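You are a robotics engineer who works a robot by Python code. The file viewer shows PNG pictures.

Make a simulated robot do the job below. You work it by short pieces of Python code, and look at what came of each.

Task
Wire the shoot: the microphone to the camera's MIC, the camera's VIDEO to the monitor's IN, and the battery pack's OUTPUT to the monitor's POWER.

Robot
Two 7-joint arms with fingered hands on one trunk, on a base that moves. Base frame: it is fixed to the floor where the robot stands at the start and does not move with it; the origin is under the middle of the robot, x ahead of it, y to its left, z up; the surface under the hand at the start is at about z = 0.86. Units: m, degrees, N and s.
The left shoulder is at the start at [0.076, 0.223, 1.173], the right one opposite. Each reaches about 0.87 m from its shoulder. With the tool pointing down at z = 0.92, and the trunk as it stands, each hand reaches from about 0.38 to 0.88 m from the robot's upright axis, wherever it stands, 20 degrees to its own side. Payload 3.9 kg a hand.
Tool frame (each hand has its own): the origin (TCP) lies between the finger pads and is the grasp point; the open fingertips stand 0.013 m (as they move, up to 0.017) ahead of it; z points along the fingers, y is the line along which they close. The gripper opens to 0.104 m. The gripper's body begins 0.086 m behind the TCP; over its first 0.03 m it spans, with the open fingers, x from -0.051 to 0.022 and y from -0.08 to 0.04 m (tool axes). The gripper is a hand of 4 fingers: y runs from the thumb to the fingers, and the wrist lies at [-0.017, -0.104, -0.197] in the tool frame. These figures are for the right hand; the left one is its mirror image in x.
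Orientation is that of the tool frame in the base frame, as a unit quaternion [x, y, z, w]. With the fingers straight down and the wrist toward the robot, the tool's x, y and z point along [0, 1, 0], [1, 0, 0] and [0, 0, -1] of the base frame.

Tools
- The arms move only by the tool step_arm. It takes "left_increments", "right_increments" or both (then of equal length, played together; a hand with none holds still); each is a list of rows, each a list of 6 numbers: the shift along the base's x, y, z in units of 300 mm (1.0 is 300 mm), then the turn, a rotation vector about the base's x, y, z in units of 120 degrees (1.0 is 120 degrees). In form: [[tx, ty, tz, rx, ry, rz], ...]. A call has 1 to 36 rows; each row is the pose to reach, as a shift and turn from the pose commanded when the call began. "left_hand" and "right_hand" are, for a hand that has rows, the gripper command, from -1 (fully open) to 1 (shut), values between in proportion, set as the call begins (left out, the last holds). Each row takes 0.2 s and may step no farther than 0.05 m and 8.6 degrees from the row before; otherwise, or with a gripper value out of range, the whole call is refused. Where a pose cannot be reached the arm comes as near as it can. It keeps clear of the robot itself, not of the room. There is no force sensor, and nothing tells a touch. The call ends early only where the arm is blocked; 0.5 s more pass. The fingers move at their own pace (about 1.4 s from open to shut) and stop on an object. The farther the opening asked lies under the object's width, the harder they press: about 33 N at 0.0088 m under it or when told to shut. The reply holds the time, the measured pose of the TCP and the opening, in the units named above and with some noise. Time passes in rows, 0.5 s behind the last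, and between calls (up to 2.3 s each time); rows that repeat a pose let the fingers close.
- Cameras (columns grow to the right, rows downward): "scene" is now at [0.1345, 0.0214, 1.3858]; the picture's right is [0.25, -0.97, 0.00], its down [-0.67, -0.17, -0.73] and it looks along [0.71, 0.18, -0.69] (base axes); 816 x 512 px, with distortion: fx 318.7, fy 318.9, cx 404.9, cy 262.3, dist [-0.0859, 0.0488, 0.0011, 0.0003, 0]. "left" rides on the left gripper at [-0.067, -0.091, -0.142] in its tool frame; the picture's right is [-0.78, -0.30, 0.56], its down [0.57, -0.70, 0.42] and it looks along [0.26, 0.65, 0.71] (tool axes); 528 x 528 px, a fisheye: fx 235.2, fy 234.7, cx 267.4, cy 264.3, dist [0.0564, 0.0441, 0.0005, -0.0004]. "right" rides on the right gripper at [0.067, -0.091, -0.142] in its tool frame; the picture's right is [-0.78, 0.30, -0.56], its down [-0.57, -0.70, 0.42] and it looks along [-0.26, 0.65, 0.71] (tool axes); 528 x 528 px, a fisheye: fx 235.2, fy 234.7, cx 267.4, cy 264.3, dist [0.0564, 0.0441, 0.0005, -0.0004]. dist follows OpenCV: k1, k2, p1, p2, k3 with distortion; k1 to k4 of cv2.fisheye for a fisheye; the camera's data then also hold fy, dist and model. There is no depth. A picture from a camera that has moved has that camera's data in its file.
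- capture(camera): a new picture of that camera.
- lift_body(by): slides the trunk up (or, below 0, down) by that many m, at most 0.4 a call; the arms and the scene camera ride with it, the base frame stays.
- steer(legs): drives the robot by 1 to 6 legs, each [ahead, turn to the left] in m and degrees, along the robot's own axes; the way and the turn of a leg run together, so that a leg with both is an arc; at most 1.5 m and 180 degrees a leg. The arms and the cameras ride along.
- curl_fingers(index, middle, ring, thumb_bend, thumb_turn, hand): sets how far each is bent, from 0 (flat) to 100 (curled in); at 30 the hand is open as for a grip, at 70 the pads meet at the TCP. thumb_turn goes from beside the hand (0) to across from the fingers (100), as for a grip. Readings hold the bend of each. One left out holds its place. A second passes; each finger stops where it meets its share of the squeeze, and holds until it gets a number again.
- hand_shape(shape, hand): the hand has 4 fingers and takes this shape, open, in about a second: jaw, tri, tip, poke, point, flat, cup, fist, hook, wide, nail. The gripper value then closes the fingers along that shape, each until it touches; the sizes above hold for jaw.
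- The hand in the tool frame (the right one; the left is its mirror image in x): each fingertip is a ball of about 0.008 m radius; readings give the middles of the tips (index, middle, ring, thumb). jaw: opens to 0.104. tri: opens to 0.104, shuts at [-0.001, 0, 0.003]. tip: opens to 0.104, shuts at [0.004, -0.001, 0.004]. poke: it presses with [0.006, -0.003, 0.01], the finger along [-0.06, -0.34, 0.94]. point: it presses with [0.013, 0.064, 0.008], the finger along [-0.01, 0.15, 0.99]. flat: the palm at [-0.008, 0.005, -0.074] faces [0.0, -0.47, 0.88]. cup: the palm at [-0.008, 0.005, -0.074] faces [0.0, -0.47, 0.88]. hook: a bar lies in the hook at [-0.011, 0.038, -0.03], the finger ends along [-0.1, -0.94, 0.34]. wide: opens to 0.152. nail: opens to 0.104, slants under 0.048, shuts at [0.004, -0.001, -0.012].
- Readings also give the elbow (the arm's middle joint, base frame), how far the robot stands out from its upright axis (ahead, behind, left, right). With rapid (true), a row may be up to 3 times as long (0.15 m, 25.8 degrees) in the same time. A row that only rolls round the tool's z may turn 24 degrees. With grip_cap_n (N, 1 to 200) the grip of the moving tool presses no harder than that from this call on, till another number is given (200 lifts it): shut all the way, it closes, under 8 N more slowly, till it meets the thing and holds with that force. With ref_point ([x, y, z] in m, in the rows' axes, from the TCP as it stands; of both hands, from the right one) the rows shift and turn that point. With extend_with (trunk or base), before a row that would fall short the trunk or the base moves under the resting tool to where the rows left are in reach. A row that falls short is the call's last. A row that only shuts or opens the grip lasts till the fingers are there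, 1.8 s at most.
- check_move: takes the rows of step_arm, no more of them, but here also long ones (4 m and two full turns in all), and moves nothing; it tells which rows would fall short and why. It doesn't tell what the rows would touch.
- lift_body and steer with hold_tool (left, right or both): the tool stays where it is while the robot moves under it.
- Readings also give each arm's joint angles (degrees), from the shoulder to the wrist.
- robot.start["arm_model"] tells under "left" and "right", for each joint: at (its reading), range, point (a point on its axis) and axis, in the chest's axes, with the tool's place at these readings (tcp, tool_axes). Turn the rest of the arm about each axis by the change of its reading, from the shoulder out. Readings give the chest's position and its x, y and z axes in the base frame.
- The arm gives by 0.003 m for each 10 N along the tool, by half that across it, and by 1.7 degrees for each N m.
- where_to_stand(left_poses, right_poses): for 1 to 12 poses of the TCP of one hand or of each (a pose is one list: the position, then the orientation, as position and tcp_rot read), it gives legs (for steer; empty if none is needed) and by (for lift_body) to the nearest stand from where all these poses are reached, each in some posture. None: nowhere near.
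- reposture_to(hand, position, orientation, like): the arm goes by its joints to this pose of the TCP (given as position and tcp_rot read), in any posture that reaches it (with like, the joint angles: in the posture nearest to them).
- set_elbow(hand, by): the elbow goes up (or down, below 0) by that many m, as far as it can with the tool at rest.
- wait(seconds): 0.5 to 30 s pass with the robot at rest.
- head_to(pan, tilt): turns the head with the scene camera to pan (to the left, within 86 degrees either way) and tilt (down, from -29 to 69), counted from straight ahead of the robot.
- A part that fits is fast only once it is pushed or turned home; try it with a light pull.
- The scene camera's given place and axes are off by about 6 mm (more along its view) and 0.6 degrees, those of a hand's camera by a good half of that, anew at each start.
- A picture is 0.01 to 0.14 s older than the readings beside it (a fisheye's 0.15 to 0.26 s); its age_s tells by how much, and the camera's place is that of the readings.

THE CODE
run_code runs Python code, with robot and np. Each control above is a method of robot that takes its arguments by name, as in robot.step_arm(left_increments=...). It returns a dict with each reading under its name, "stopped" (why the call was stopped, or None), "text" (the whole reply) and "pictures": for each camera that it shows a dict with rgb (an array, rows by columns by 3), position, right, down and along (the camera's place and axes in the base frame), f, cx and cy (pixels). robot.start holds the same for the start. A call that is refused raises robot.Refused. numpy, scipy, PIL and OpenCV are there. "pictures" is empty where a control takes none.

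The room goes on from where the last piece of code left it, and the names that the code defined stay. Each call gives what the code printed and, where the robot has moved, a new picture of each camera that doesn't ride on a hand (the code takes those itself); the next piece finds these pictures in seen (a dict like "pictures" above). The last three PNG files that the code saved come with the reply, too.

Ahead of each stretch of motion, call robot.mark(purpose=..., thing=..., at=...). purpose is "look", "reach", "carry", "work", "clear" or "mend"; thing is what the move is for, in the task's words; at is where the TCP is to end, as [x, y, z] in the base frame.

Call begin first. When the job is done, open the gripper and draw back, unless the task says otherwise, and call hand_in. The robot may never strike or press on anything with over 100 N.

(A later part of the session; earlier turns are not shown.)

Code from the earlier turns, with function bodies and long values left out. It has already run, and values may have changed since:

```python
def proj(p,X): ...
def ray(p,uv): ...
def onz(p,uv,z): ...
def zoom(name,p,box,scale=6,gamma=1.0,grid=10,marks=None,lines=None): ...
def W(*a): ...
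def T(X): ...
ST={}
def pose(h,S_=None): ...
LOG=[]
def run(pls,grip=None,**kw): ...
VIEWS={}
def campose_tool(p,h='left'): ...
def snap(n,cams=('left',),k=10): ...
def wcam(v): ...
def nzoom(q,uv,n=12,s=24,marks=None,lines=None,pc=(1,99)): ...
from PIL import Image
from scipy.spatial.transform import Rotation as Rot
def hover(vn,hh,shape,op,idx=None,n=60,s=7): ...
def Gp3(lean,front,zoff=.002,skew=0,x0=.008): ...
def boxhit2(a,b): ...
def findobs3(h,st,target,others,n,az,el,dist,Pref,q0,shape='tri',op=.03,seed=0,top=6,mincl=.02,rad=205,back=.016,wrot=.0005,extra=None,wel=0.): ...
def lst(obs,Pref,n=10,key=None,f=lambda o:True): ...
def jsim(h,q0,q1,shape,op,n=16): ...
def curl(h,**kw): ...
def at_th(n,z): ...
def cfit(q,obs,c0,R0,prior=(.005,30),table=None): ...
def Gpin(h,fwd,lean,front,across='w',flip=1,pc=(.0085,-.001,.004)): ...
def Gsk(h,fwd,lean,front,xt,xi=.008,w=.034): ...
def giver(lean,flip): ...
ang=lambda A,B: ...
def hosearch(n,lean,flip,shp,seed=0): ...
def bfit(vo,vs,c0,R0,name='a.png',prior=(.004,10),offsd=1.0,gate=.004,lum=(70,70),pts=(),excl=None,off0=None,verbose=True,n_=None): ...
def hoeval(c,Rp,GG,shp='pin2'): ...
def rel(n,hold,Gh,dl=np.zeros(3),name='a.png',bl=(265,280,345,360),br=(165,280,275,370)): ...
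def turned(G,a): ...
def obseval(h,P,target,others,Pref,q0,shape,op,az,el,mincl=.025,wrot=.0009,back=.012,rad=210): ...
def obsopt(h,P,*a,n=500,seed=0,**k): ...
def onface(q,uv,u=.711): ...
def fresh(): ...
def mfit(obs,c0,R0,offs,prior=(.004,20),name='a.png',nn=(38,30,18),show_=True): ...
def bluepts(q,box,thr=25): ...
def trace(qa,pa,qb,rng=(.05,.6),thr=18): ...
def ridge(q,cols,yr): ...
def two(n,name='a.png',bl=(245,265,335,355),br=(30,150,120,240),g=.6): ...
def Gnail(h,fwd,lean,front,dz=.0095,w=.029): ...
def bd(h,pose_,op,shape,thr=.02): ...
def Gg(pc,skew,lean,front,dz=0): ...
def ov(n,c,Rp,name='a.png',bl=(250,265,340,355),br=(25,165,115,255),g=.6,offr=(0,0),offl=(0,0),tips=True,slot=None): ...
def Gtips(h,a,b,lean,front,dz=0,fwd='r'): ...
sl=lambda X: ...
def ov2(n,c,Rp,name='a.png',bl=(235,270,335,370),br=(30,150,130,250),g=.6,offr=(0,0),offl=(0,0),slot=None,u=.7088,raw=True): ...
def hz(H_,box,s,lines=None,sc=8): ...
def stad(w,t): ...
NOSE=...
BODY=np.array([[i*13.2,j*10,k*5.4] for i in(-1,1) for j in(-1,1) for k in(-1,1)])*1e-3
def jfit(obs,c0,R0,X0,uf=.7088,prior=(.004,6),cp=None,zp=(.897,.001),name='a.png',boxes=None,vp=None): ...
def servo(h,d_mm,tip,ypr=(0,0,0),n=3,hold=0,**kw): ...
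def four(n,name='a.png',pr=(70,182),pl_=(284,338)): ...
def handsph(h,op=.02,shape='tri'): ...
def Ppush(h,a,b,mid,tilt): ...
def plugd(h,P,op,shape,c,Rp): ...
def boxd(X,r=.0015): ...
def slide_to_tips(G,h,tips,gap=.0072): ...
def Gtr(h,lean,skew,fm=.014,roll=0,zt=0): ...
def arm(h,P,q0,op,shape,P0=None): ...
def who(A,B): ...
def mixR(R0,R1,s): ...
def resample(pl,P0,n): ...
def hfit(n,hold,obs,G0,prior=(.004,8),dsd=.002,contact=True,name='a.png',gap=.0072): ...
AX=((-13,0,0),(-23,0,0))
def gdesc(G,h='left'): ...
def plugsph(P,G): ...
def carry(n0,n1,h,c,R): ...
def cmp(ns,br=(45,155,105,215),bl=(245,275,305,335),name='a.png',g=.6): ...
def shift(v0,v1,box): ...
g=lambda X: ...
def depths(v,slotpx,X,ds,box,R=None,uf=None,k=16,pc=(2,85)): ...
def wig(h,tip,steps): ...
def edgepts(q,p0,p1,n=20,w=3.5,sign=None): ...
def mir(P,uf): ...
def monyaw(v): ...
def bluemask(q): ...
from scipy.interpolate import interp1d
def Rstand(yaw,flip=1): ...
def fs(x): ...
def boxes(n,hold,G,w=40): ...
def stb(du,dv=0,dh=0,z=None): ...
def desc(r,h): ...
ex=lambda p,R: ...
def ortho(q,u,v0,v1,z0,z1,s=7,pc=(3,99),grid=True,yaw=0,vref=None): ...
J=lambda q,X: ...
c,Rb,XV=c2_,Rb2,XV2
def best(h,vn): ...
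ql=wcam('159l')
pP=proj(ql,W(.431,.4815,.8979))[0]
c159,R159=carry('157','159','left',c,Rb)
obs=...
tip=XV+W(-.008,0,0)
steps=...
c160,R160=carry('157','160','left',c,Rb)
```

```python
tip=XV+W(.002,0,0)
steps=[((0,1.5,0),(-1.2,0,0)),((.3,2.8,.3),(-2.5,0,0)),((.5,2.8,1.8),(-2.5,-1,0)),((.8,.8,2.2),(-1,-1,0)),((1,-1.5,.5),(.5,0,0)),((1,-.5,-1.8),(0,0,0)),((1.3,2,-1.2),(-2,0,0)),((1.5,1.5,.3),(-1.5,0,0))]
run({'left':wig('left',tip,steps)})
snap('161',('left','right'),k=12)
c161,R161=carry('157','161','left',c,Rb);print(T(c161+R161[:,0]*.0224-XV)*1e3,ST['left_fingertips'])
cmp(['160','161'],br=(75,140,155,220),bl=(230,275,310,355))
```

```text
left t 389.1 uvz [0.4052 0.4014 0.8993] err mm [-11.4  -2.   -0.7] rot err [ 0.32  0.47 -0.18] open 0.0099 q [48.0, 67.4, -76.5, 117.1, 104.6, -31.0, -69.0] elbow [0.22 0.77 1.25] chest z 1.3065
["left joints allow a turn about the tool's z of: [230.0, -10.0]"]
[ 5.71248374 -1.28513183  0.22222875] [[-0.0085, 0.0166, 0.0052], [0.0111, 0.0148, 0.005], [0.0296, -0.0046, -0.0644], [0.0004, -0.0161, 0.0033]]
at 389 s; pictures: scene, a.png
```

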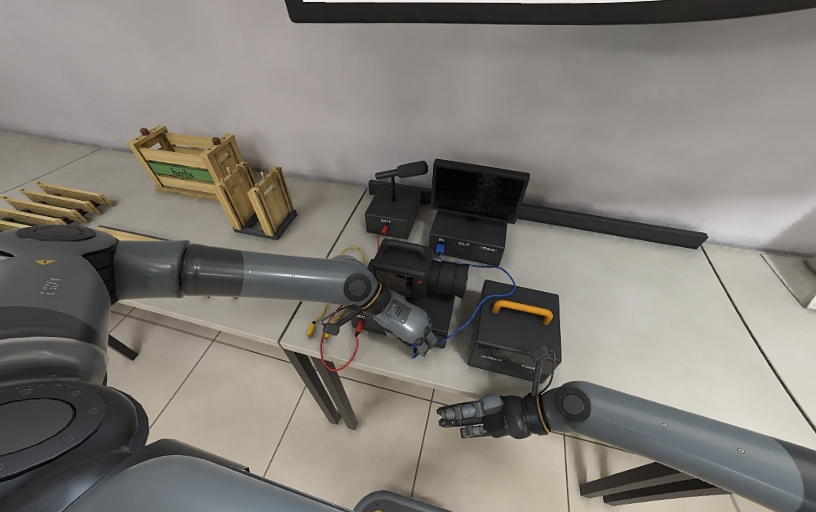

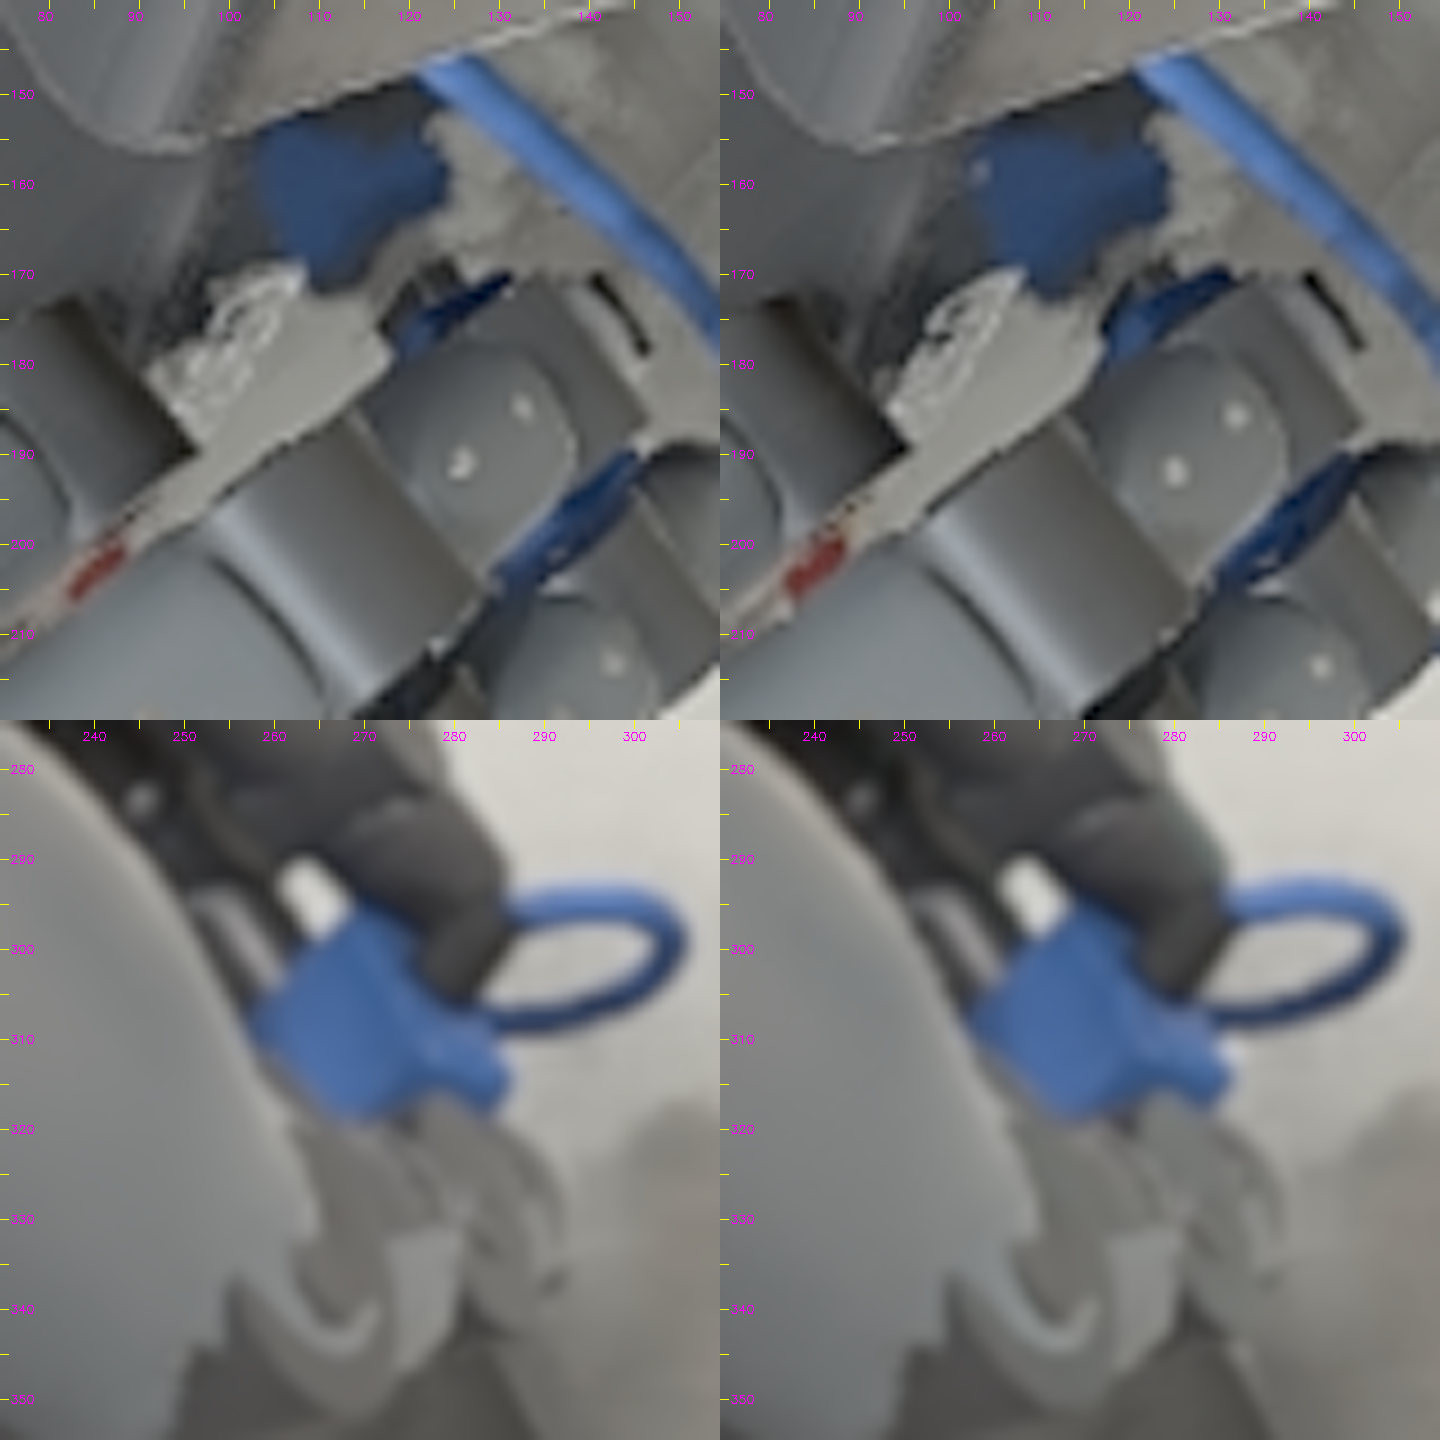

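```python
for n in ['138','139','140','141','142','143','144','145','146','156','157','158','159','160','161']:
    S_=VIEWS[n+'l']['ST'];ax=np.array(S_['chest axes']);k=campose_tool(VIEWS[n+'l'],'left');r=pose('left',S_);kr=campose_tool(VIEWS[n+'r'],'right');rr=pose('right',S_);C_=VIEWS[n+'l']['CMD']
    print(n,'chest',(T(S_['chest position'])*1e3).round(1),'pitch %.2f yaw %.2f'%(np.degrees(ax[0][2]),np.degrees(np.arctan2(ax[0][1],ax[0][0]))),'L give',(T((k[0]+r[0])/2-C_['left'][0])*1e3).round(1),'R give',(T((kr[0]+rr[0])/2-C_['right'][0])*1e3).round(1),'rot',T(Rot.from_matrix(Rot.from_matrix([k[1],r[1]]).mean().as_matrix()@C_['left'][1].T).as_rotvec(degrees=True)).round(2))
for i in list(range(33,40))+list(range(59,68)):
    r=LOG[i];print(i,r['time_s'],[ (h[0],T(r[h+'_position']).round(4)) for h in('left','right')],(T(r['chest position'])*1e3).round(1),'%.2f'%np.degrees(r['chest axes'][0][2]))
```

```text
138 chest [  71.4  319.6 1304.4] pitch -0.01 yaw -14.79 L give [1.2 0.  0. ] R give [0.1 0.2 0.1] rot [-0.03 -0.13 -0.05]
139 chest [  71.5  319.9 1304.4] pitch -0.02 yaw -14.78 L give [ 1.1  1.2 -1.3] R give [ 0.1  0.5 -0. ] rot [ 0.05 -0.09  0.05]
140 chest [  69.7  320.8 1303.3] pitch 0.05 yaw -14.77 L give [-2.2  0.4 -1.1] R give [-0.5 -0.3  1.5] rot [ 0.16  0.04 -0.1 ]
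141 chest [  67.1  319.6 1303.8] pitch 0.10 yaw -14.79 L give [-5.  -0.7 -0.3] R give [-1.2 -0.7  1.6] rot [ 0.08  0.19 -0.22]
142 chest [  66.7  319.6 1303.7] pitch 0.13 yaw -14.78 L give [-7.1  0.7 -1.1] R give [-1.5 -0.6  1.9] rot [ 0.14  0.33 -0.45]
143 chest [  66.8  319.5 1303.7] pitch 0.13 yaw -14.79 L give [-8.2 -2.   0.3] R give [-1.5 -0.8  1.9] rot [ 0.    0.27 -0.14]
144 chest [  71.9  319.  1303.3] pitch -0.05 yaw -14.79 L give [ 2.5 -0.1 -0.7] R give [ 1.4 -0.1 -0.5] rot [-0.02 -0.11  0.09]
145 chest [  66.6  320.3 1303.2] pitch 0.16 yaw -14.78 L give [-6.2  0.4 -0.5] R give [-2.   0.1  1.9] rot [ 0.15  0.12 -0.64]
146 chest [  72.1  320.7 1302.1] pitch -0.06 yaw -14.81 L give [ 3.4  0.7 -0.9] R give [ 1.4 -1.4 -1. ] rot [ 0.06 -0.35 -0.06]
156 chest [ -31.   320.9 1307. ] pitch 0.00 yaw -14.79 L give [-1.9  0.8 -0.7] R give [ 0.3 -0.2  0.1] rot [ 0.04  0.01 -0.17]
157 chest [ -30.7  321.  1306.8] pitch -0.02 yaw -14.79 L give [-2.   0.7 -0.9] R give [ 0.5 -0.4  0.1] rot [ 0.04 -0.13 -0.07]
158 chest [ -32.6  321.8 1306.4] pitch 0.04 yaw -14.78 L give [-6.  -0.1 -0.6] R give [-0.6  0.4  0.3] rot [ 0.    0.08 -0.08]
159 chest [ -34.6  320.6 1305.6] pitch 0.15 yaw -14.79 L give [-11.2  -0.7   0.7] R give [-2.9 -0.6  1.1] rot [-0.24 -0.3  -0.46]
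160 chest [ -34.   320.6 1305.6] pitch 0.13 yaw -14.77 L give [-10.   -0.4  -1.2] R give [-2.5 -0.5  0.9] rot [ 0.31  0.49 -0.03]
161 chest [ -33.5  321.7 1306.5] pitch 0.14 yaw -14.79 L give [-11.2  -2.2  -0.3] R give [-2.7 -0.5  1. ] rot [ 0.34  0.48 -0.23]
33 148.5 [('l', array([0.2982, 0.6377, 0.9509])), ('r', array([0.3937, 0.5274, 0.901 ]))] [ -32.3  321.6 1301.1] -0.01
34 150.1 [('l', array([0.298 , 0.6378, 0.951 ])), ('r', array([0.3991, 0.5282, 0.9025]))] [ -32.7  321.5 1301.1] 0.01
35 151.7 [('l', array([0.297 , 0.6394, 0.9522])), ('r', array([0.4056, 0.5296, 0.9025]))] [ -33.2  321.  1301.9] 0.08
36 152.6 [('l', array([0.2967, 0.6388, 0.9525])), ('r', array([0.4065, 0.529 , 0.9034]))] [ -33.6  320.5 1301.9] 0.10
37 153.5 [('l', array([0.2969, 0.6371, 0.9527])), ('r', array([0.4086, 0.5286, 0.902 ]))] [ -33.6  320.3 1302.1] 0.08
38 154.2 [('l', array([0.2948, 0.6374, 0.9524])), ('r', array([0.4091, 0.5301, 0.902 ]))] [ -34.2  320.2 1302.3] 0.13
39 155.1 [('l', array([0.2976, 0.6379, 0.9506])), ('r', array([0.4092, 0.5297, 0.9023]))] [ -31.3  320.9 1302.4] -0.03
59 199.6 [('l', array([0.7077, 0.5739, 0.9016])), ('r', array([0.6544, 0.4864, 1.1778]))] [  70.6  320.6 1302.3] -0.02
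60 200.8 [('l', array([0.7142, 0.5729, 0.9009])), ('r', array([0.6539, 0.4865, 1.178 ]))] [  70.   320.5 1302.3] 0.01
61 202.1 [('l', array([0.7196, 0.5744, 0.8991])), ('r', array([0.6519, 0.487 , 1.1779]))] [  67.3  320.3 1303.4] 0.13
62 203.4 [('l', array([0.7241, 0.5754, 0.8996])), ('r', array([0.6492, 0.487 , 1.1798]))] [  65.3  320.2 1302.9] 0.22
63 204.4 [('l', array([0.7248, 0.5734, 0.8998])), ('r', array([0.6501, 0.4863, 1.179 ]))] [  66.5  319.6 1304.5] 0.18
64 205.3 [('l', array([0.7279, 0.5743, 0.9025])), ('r', array([0.6527, 0.4857, 1.1793]))] [  67.5  320.3 1303. ] 0.12
65 206.0 [('l', array([0.7281, 0.5744, 0.9024])), ('r', array([0.6516, 0.4864, 1.1793]))] [  66.   320.1 1302.6] 0.15
66 207.1 [('l', array([0.7272, 0.5738, 0.9022])), ('r', array([0.6555, 0.4858, 1.1775]))] [  71.1  321.1 1302.3] -0.03
67 210.5 [('l', array([0.6637, 0.6449, 0.9889])), ('r', array([0.6541, 0.4859, 1.1771]))] [  69.9  321.2 1302.9] -0.01
at 389 s; pictures: none, as the robot has not moved
```

```python
tip=XV+W(-.004,0,0)
steps=[((.5,-.7,0),(0,-1.5,0)),((1,-1.2,.3),(0,-3.5,0)),((1.5,-1.2,.8),(0,-4.5,0)),((2,-1,.8),(0,-2.5,1)),((2.5,0,.5),(-.5,-1,1)),((3,-.5,0),(0,-2,0)),((3.3,-1,.3),(0,-2.5,0))]
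run({'left':wig('left',tip,steps)})
snap('162',('left','right'),k=12)
def gauge(*ns,h='left'):
  o='right' if h=='left' else 'left'
  for n in ns:
    S_=VIEWS[n+h[0]]['ST'];ax=np.array(S_['chest axes']);k=campose_tool(VIEWS[n+h[0]],h);r=pose(h,S_);C_=VIEWS[n+h[0]]['CMD']
    print(n,'pitch %.2f'%np.degrees(ax[0][2]),'at',(T((k[0]+r[0])/2)*1e3).round(1),'give',(T((k[0]+r[0])/2-C_[h][0])*1e3).round(1),'rot',T(Rot.from_matrix(Rot.from_matrix([k[1],r[1]]).mean().as_matrix()@C_[h][1].T).as_rotvec(degrees=True)).round(2),S_[h+'_fingertips'])
gauge('161','162')
cmp(['161','162'],br=(75,140,155,220),bl=(230,275,310,355))
```

```text
left t 390.7 uvz [0.4092 0.4013 0.9015] err mm [-10.8  -1.    1.2] rot err [-0.09  0.4  -0.29] open 0.0098 q [49.8, 66.9, -78.0, 117.4, 100.9, -31.6, -64.9] elbow [0.22 0.77 1.25] chest z 1.3065
["left joints allow a turn about the tool's z of: [220.0, -10.0]"]
161 pitch 0.14 at [405.4 401.2 899.6] give [-11.2  -2.2  -0.3] rot [ 0.34  0.48 -0.23] [[-0.0085, 0.0166, 0.0052], [0.0111, 0.0148, 0.005], [0.0296, -0.0046, -0.0644], [0.0004, -0.0161, 0.0033]]
162 pitch 0.16 at [408.6 400.9 900.8] give [-11.3  -1.4   0.5] rot [-0.05  0.37 -0.36] [[-0.0073, 0.0149, 0.0057], [0.0111, 0.0148, 0.005], [0.0296, -0.0046, -0.0644], [0.0004, -0.0161, 0.0033]]
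at 391 s; pictures: scene, a.png
```

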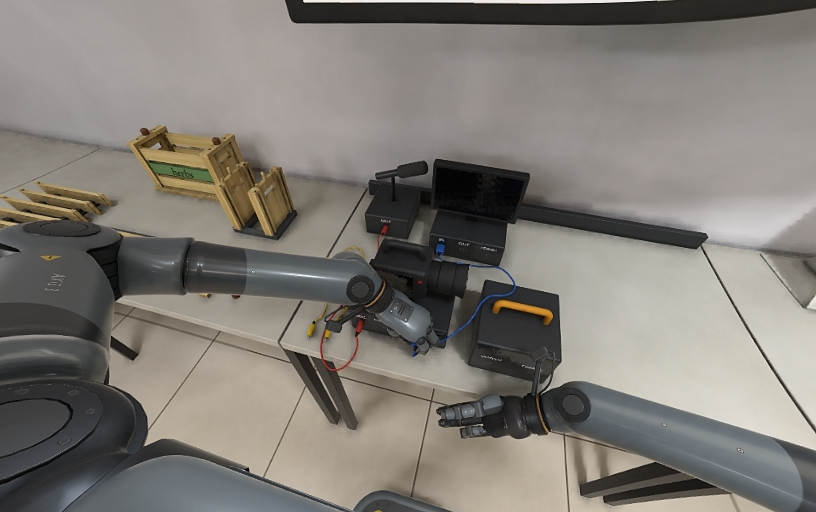

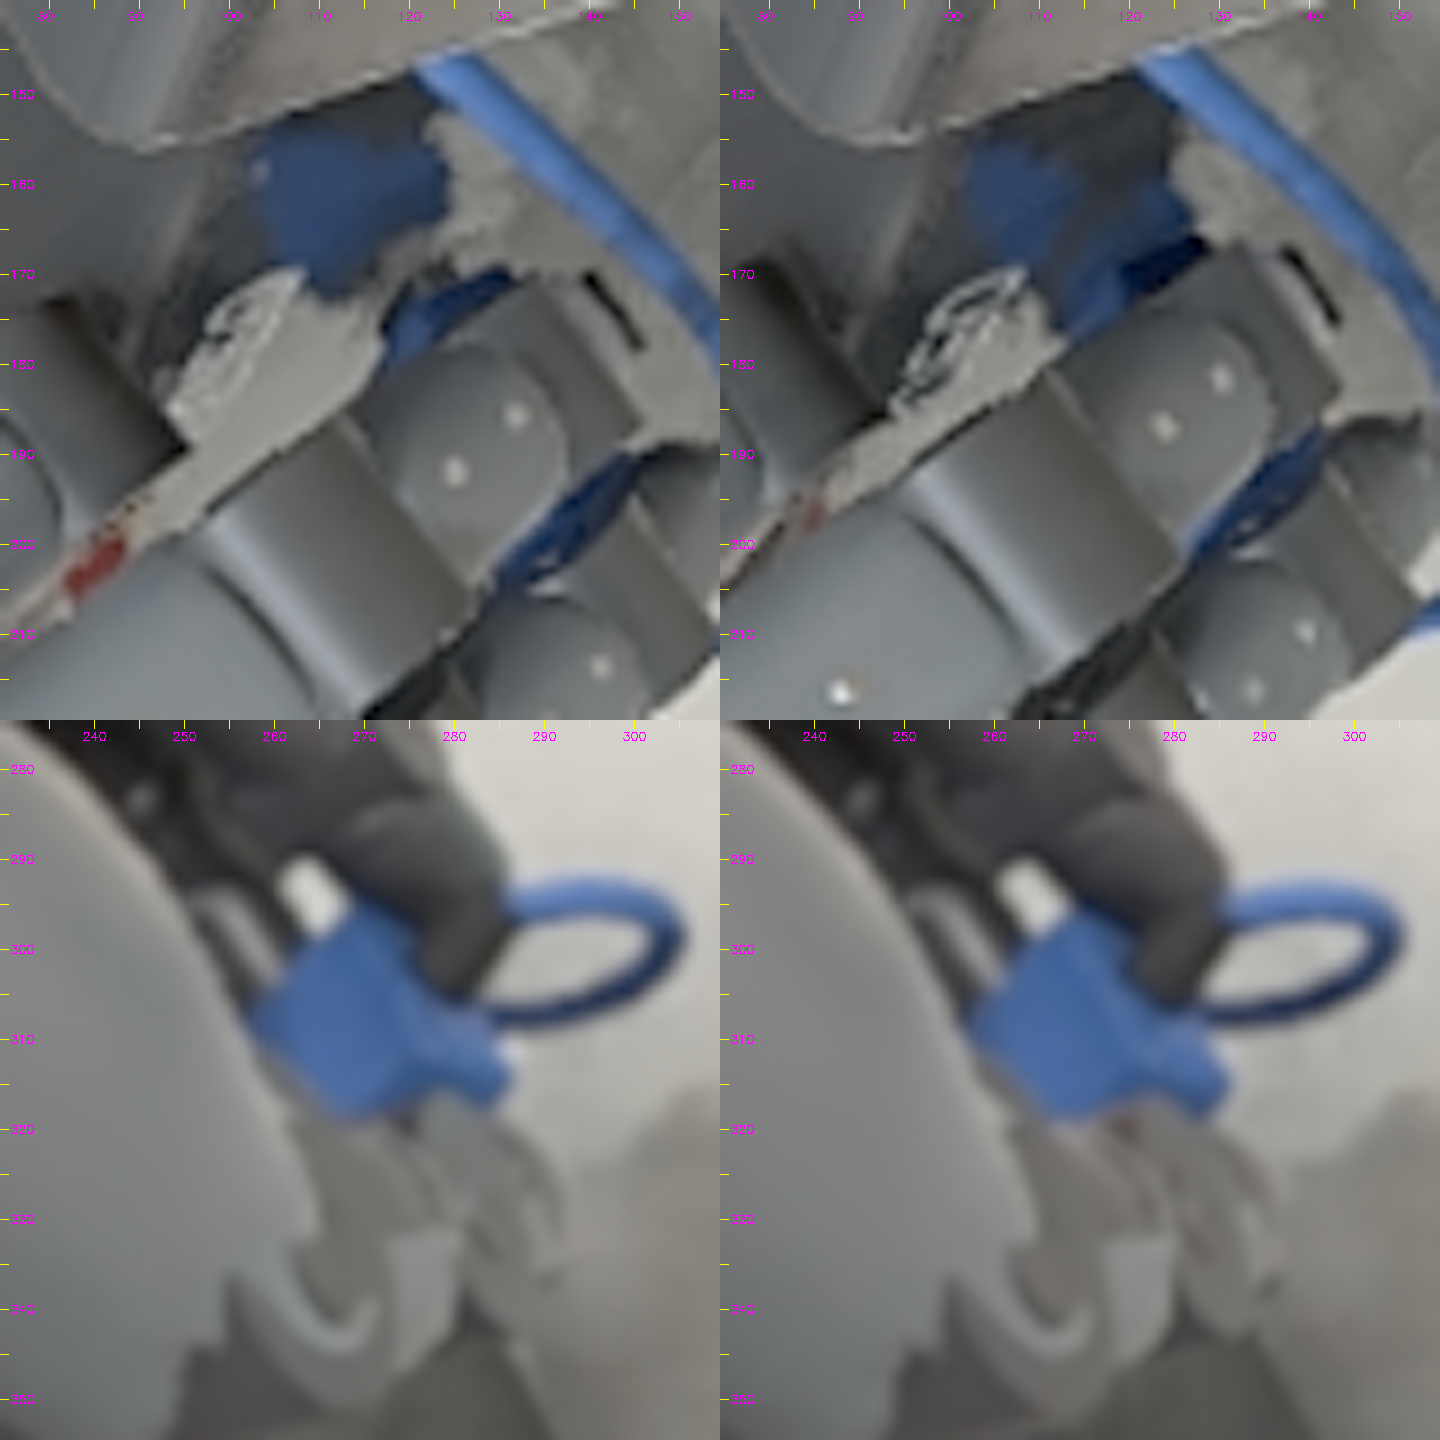

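```python
snap('162',('right',),k=24)
Image.fromarray(depths('162r',(120.0,171.0),XV,[None,8.2,9.2],(103,154,136,187),pc=(0,75))).save('a.png')
print(proj(wcam('162r'),XV)-proj(wcam('162r'),XV+W(0,-.0152,.0214)))
Image.fromarray(nzoom(VIEWS['162r'],(115,172),24,18,pc=(0,90))).save('b.png')
```

```text
[[16.93125215 -1.08261724]]
at 391 s; pictures: a.png, b.png
```

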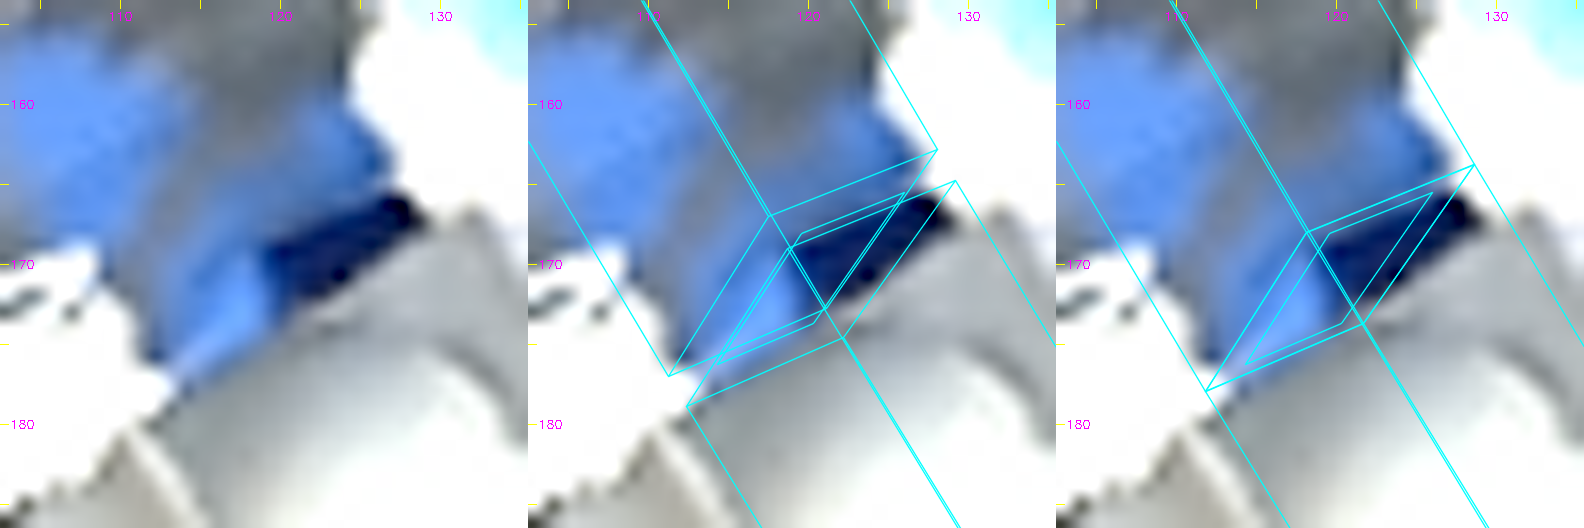

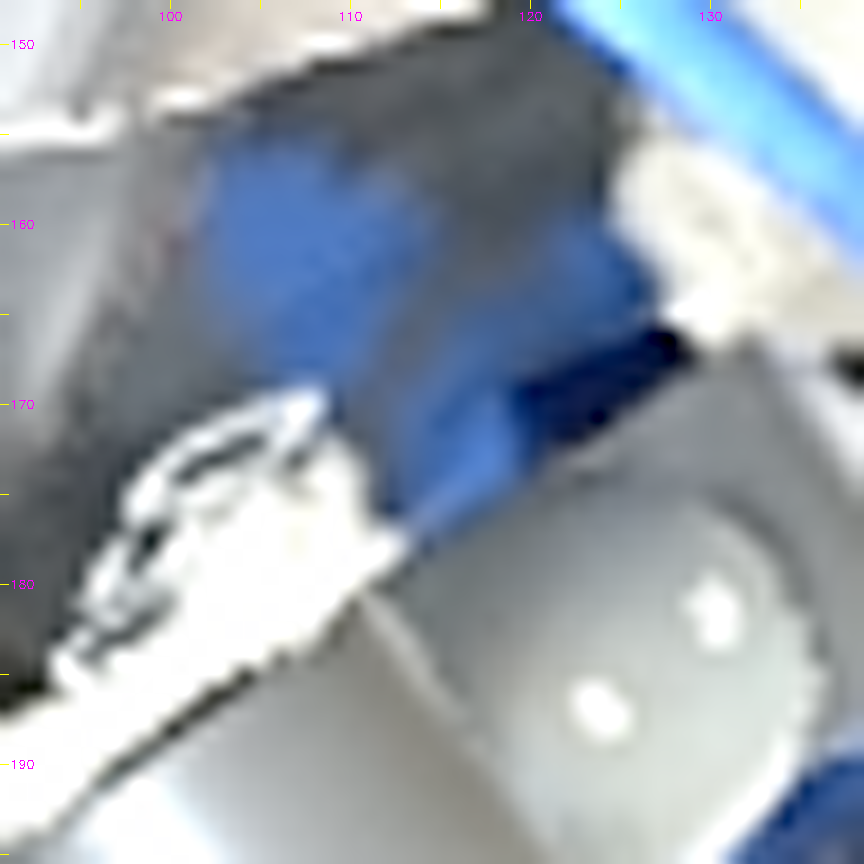

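```python
steps=[((.5,.5,0),(0,-1.2,0)),((1,0,.3),(0,.3,0)),((-2,0,0),(0,0,0)),((-6,0,0),(0,0,0)),((-10,0,0),(0,0,0)),((-13.5,0,0),(0,0,0))]
run({'left':wig('left',XV,steps)})
snap('163',('left','right','scene'),k=16)
gauge('163')
cmp(['162','163'],br=(85,145,145,205),bl=(240,280,300,340))
Image.fromarray(np.hstack([nzoom(VIEWS[n+'r'],(118,172),20,20,pc=(0,90)) for n in('162','163')])).save('b.png')
```

```text
left t 392.5 uvz [0.4061 0.4016 0.901 ] err mm [-0.3 -0.7  0.7] rot err [-0.22 -0.27 -0.03] open 0.0073 q [49.2, 68.1, -78.4, 119.4, 98.5, -30.0, -63.3] elbow [0.22 0.78 1.25] chest z 1.3071
["left joints allow a turn about the tool's z of: [230.0, -10.0]"]
163 pitch -0.01 at [406.3 401.4 900.6] give [-0.1 -0.9  0.3] rot [-0.21 -0.32 -0.04] [[-0.0077, 0.0097, 0.0042], [0.0111, 0.0148, 0.005], [0.0296, -0.0046, -0.0644], [0.0024, -0.0161, 0.0034]]
at 392 s; pictures: scene, a.png, b.png
```

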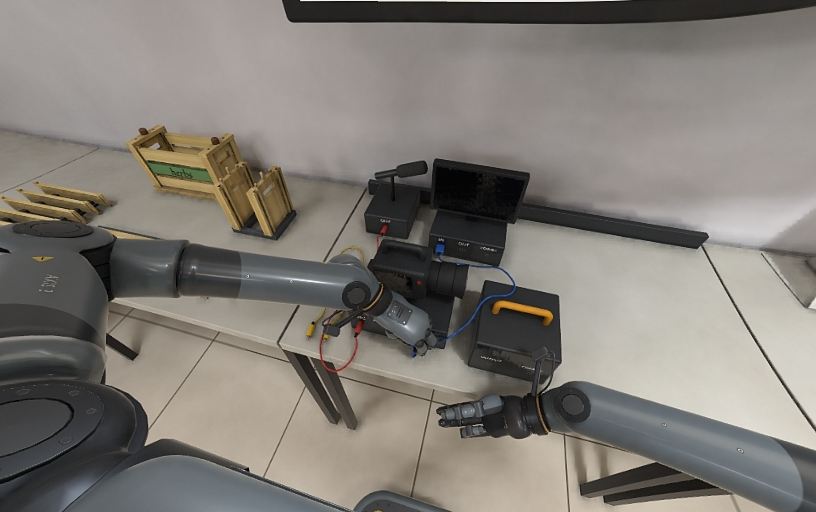

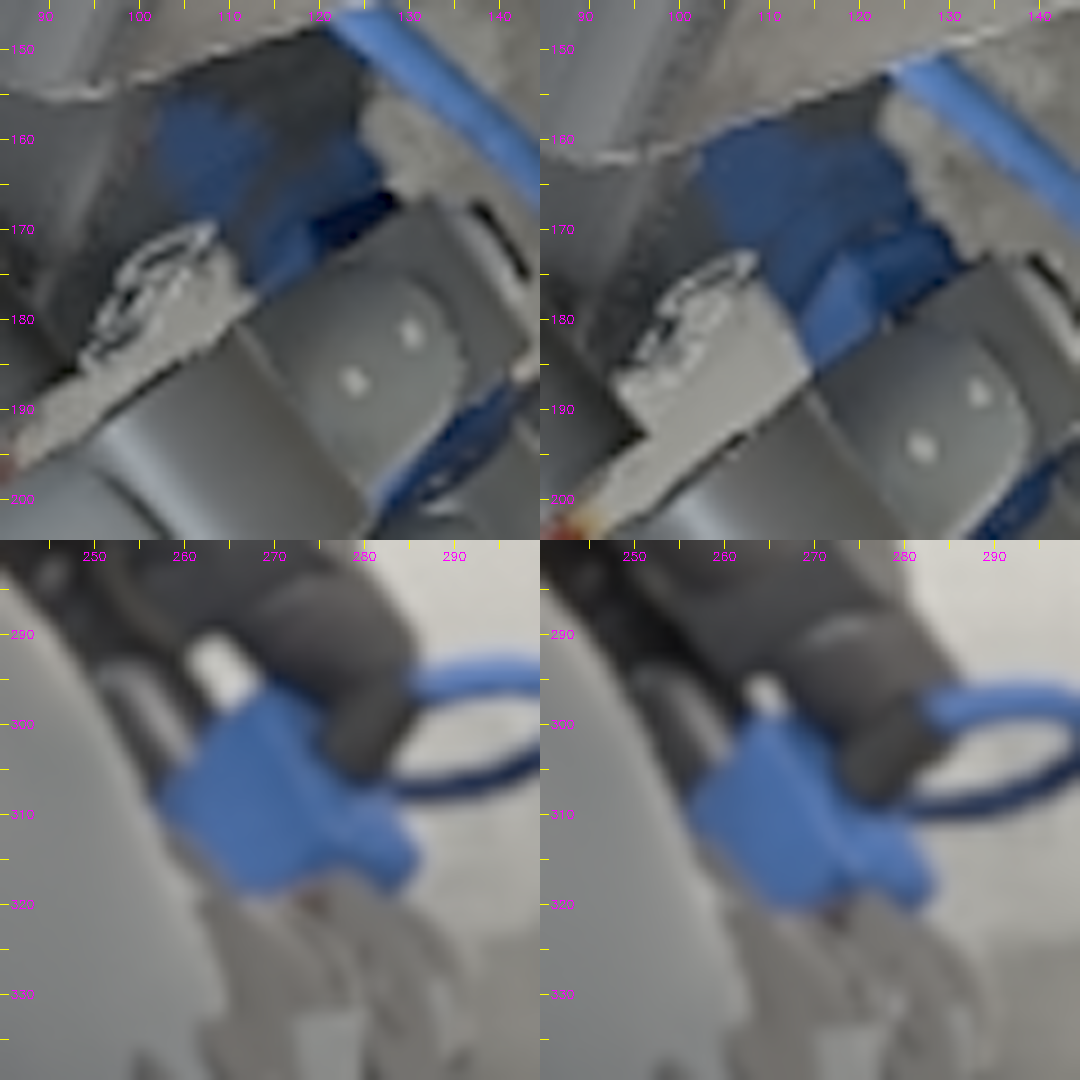

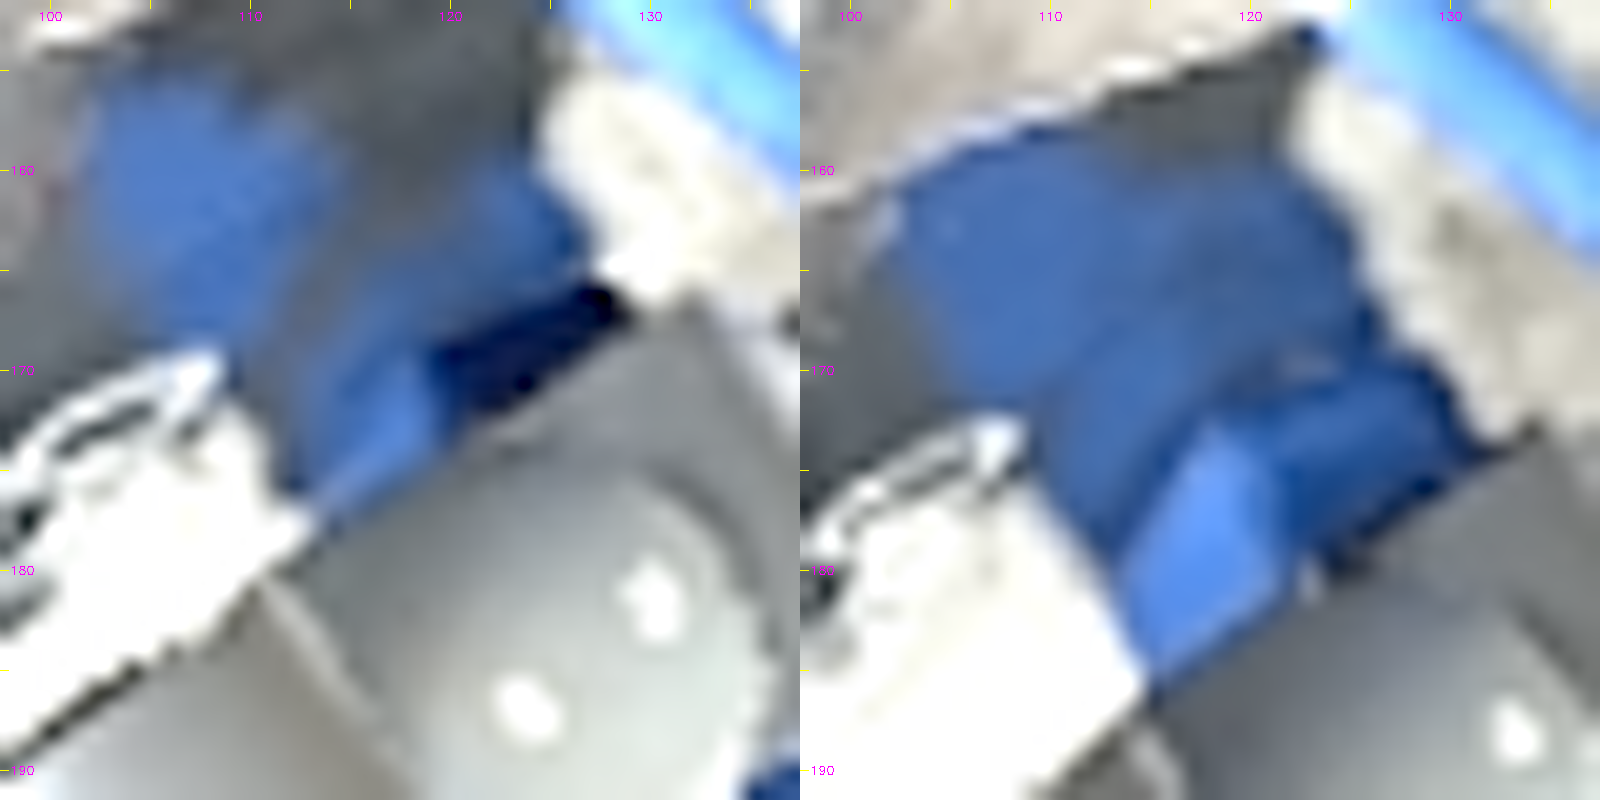

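```python
Xy=W(.45,.6,.87);rows_=[]
for k,v in VIEWS.items():
    if 'ST' not in v or v['ST']['time_s']<210: continue
    try: q=wcam(k)
    except Exception as e: continue
    d=q['position']-Xy;D=np.linalg.norm(d)
    if (-d@q['along'])/D<.35: continue
    uv=proj(q,Xy)[0];H_,W_=v['rgb'].shape[:2]
    if 0<uv[0]<W_ and 0<uv[1]<H_:
        x0,y0=int(uv[0]),int(uv[1]);f=v['rgbf'][max(0,y0-50):y0+50,max(0,x0-50):x0+50];ny=((f[...,0]-f[...,2]>40)&(f[...,1]-f[...,2]>35)).sum()
        rows_.append((int(ny),k,uv.round(),T(q['position']).round(2),v['ST']['time_s']))
rows_.sort(key=lambda r:-r[0]);print(*rows_[:14],sep='\n')
Image.fromarray(np.hstack([VIEWS['163l']['rgb'],VIEWS['163r']['rgb']]).astype(np.uint8)).save('c.png')
q1,q2=wcam('153s'),wcam('155s')
c1=np.array([(339,327),(333,332.5),(326,339),(318,348),(311,359),(306,369),(302,380),(299.6,392),(300,404),(305,414),(316,418),(329,411),(336,400),(338.5,389),(337.7,381)])
c2=np.array([(355,292.5),(348,298),(340,306),(332,315),(326.5,324),(322.5,335),(320.2,348),(321,360),(326,368.5),(335,371.3),(345,367),(353,357),(356.3,345),(355.5,337)])
d_=np.r_[0,np.cumsum(np.linalg.norm(np.diff(c2,axis=0),axis=1))];CS=interp1d(d_,c2,axis=0,kind='cubic')(np.linspace(0,d_[-1],600))
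for e in c1:
    d=ray(q1,e).reshape(3);s=np.linspace(.4,.85,900);P=q1['position']+s[:,None]*d;P=P[(P[:,2]>.84)&(P[:,2]<.93)];uv=proj(q2,P);D=np.linalg.norm(uv[:,None]-CS[None],axis=2).min(1)
    i=D.argmin();g=P[D<D[i]+.5];print(e,T(P[i]).round(3),round(D[i],1),'z range',g[:,2].min().round(3),g[:,2].max().round(3))
print('yellow',[T(onz(q1,e,.8635).reshape(3))[:2].round(3).tolist() for e in[(311,365),(320,358),(330,346),(336,333),(342,320),(347,303),(349,285),(344,275),(333,275),(322,287),(315,308),(311,332),(306,349),(294,361)]])
```

```text
(886, '124l', array([394.,  47.]), array([0.66, 0.5 , 1.1 ]), 315.3)
(881, '125l', array([394.,  47.]), array([0.66, 0.5 , 1.1 ]), 316.6)
(432, '108s', array([319., 351.]), array([0.2 , 0.34, 1.51]), 291.9)
(429, '104s', array([319., 351.]), array([0.2 , 0.34, 1.51]), 277.0)
(428, '103s', array([319., 351.]), array([0.2 , 0.34, 1.51]), 277.0)
(427, '106s', array([319., 351.]), array([0.2 , 0.34, 1.51]), 287.3)
(424, '102s', array([320., 352.]), array([0.2 , 0.34, 1.51]), 275.1)
(423, '146s', array([319., 352.]), array([0.2 , 0.34, 1.51]), 355.6)
(422, '82s', array([319., 352.]), array([0.2 , 0.34, 1.51]), 234.3)
(421, '92s', array([320., 352.]), array([0.2 , 0.34, 1.51]), 260.8)
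(418, '101s', array([320., 352.]), array([0.2 , 0.34, 1.51]), 271.6)
(412, '78s', array([320., 352.]), array([0.2 , 0.34, 1.51]), 225.5)
(412, '81s', array([319., 353.]), array([0.2 , 0.34, 1.51]), 231.1)
(412, '125s', array([320., 352.]), array([0.2 , 0.34, 1.51]), 316.6)
[339. 327.] [0.531 0.592 0.853] 0.0 z range 0.84 0.87
[333.  332.5] [0.506 0.594 0.868] 0.0 z range 0.845 0.891
[326. 339.] [0.495 0.61  0.85 ] 0.0 z range 0.84 0.878
[318. 348.] [0.465 0.615 0.858] 0.0 z range 0.84 0.886
[311. 359.] [0.411 0.588 0.93 ] 0.0 z range 0.882 0.93
[306. 369.] [0.419 0.627 0.84 ] 0.4 z range 0.84 0.93
[302. 380.] [0.388 0.617 0.858] 0.0 z range 0.84 0.895
[299.6 392. ] [0.361 0.605 0.869] 0.0 z range 0.848 0.89
[300. 404.] [0.343 0.599 0.855] 0.0 z range 0.844 0.868
[305. 414.] [0.331 0.586 0.841] 0.0 z range 0.84 0.849
[316. 418.] [0.33  0.562 0.84 ] 0.1 z range 0.84 0.848
[329. 411.] [0.349 0.541 0.843] 0.0 z range 0.84 0.862
[336. 400.] [0.353 0.513 0.922] 0.0 z range 0.84 0.93
[338.5 389. ] [0.384 0.527 0.883] 0.0 z range 0.861 0.901
[337.7 381. ] [0.398 0.534 0.886] 0.1 z range 0.874 0.894
yellow [[0.422, 0.611], [0.442, 0.599], [0.475, 0.589], [0.509, 0.589], [0.545, 0.588], [0.593, 0.595], [0.647, 0.611], [0.675, 0.636], [0.667, 0.665], [0.623, 0.676], [0.559, 0.666], [0.496, 0.646], [0.454, 0.638], [0.42, 0.651]]
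at 392 s; pictures: c.png
```

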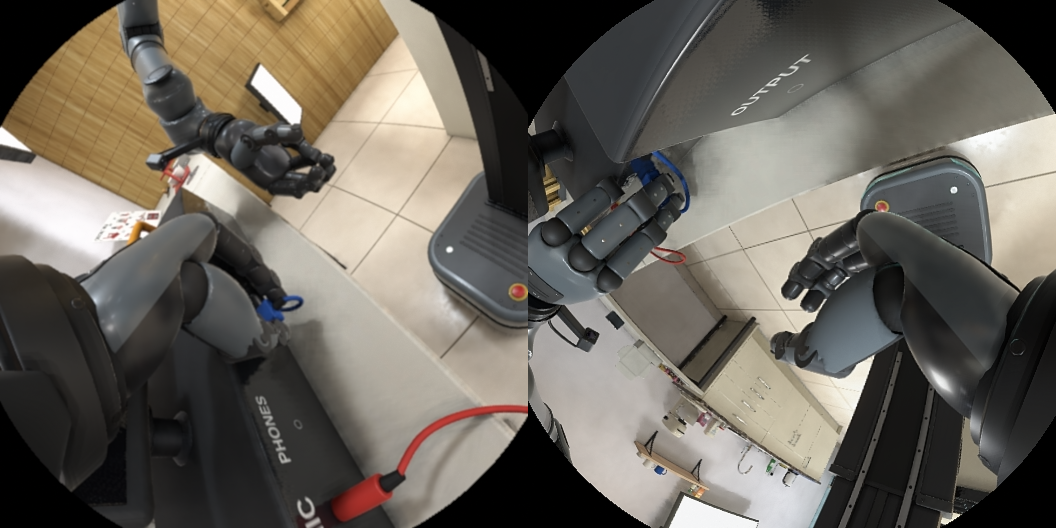

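```python
Image.fromarray(np.hstack([zoom(None,VIEWS['124l'],(330,0,480,130),7,.7,grid=10)])).save('a.png')
rows_=[]
for k,v in VIEWS.items():
    if 'ST' not in v or v['ST']['time_s']<186 or k[-1]=='s': continue
    q=wcam(k);d=q['position']-Xy;D=np.linalg.norm(d)
    if (-d@q['along'])/D<.2: continue
    uv=proj(q,Xy)[0]
    if -30<uv[0]<560 and -30<uv[1]<560:
        x0,y0=int(uv[0]),int(uv[1]);f=v['rgbf'][max(0,y0-60):y0+60,max(0,x0-60):x0+60];ny=((f[...,0]-f[...,2]>40)&(f[...,1]-f[...,2]>35)).sum()
        rows_.append((int(ny),k,uv.round(),T(q['position']).round(2),v['ST']['time_s']))
rows_.sort(key=lambda r:-r[0]);print(*rows_[:12],sep='\n')
q3=wcam('156r');Image.fromarray(zoom(None,VIEWS['163r'],(90,220,180,290),10,.7,grid=10)).save('b.png')
```

```text
(978, '58l', array([241., 370.]), array([0.36, 0.67, 1.07]), 187.6)
(951, '124l', array([394.,  47.]), array([0.66, 0.5 , 1.1 ]), 315.3)
(946, '125l', array([394.,  47.]), array([0.66, 0.5 , 1.1 ]), 316.6)
(935, '59l', array([271., 360.]), array([0.36, 0.6 , 1.09]), 189.6)
(844, '60l', array([294., 364.]), array([0.36, 0.63, 1.13]), 191.3)
(230, '58r', array([349.,  89.]), array([0.5 , 0.32, 1.17]), 187.6)
(190, '83l', array([342., 534.]), array([0.61, 0.51, 1.3 ]), 238.7)
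(122, '78l', array([276., 551.]), array([0.6 , 0.4 , 1.28]), 225.5)
(96, '81l', array([263., 559.]), array([0.6 , 0.39, 1.25]), 231.1)
(64, '155r', array([ 97., 184.]), array([0.4 , 0.05, 1.23]), 377.1)
(62, '61r', array([415.,  82.]), array([0.6 , 0.32, 1.17]), 196.9)
(57, '72r', array([416.,  82.]), array([0.6 , 0.32, 1.17]), 210.5)
at 392 s; pictures: a.png, b.png
```

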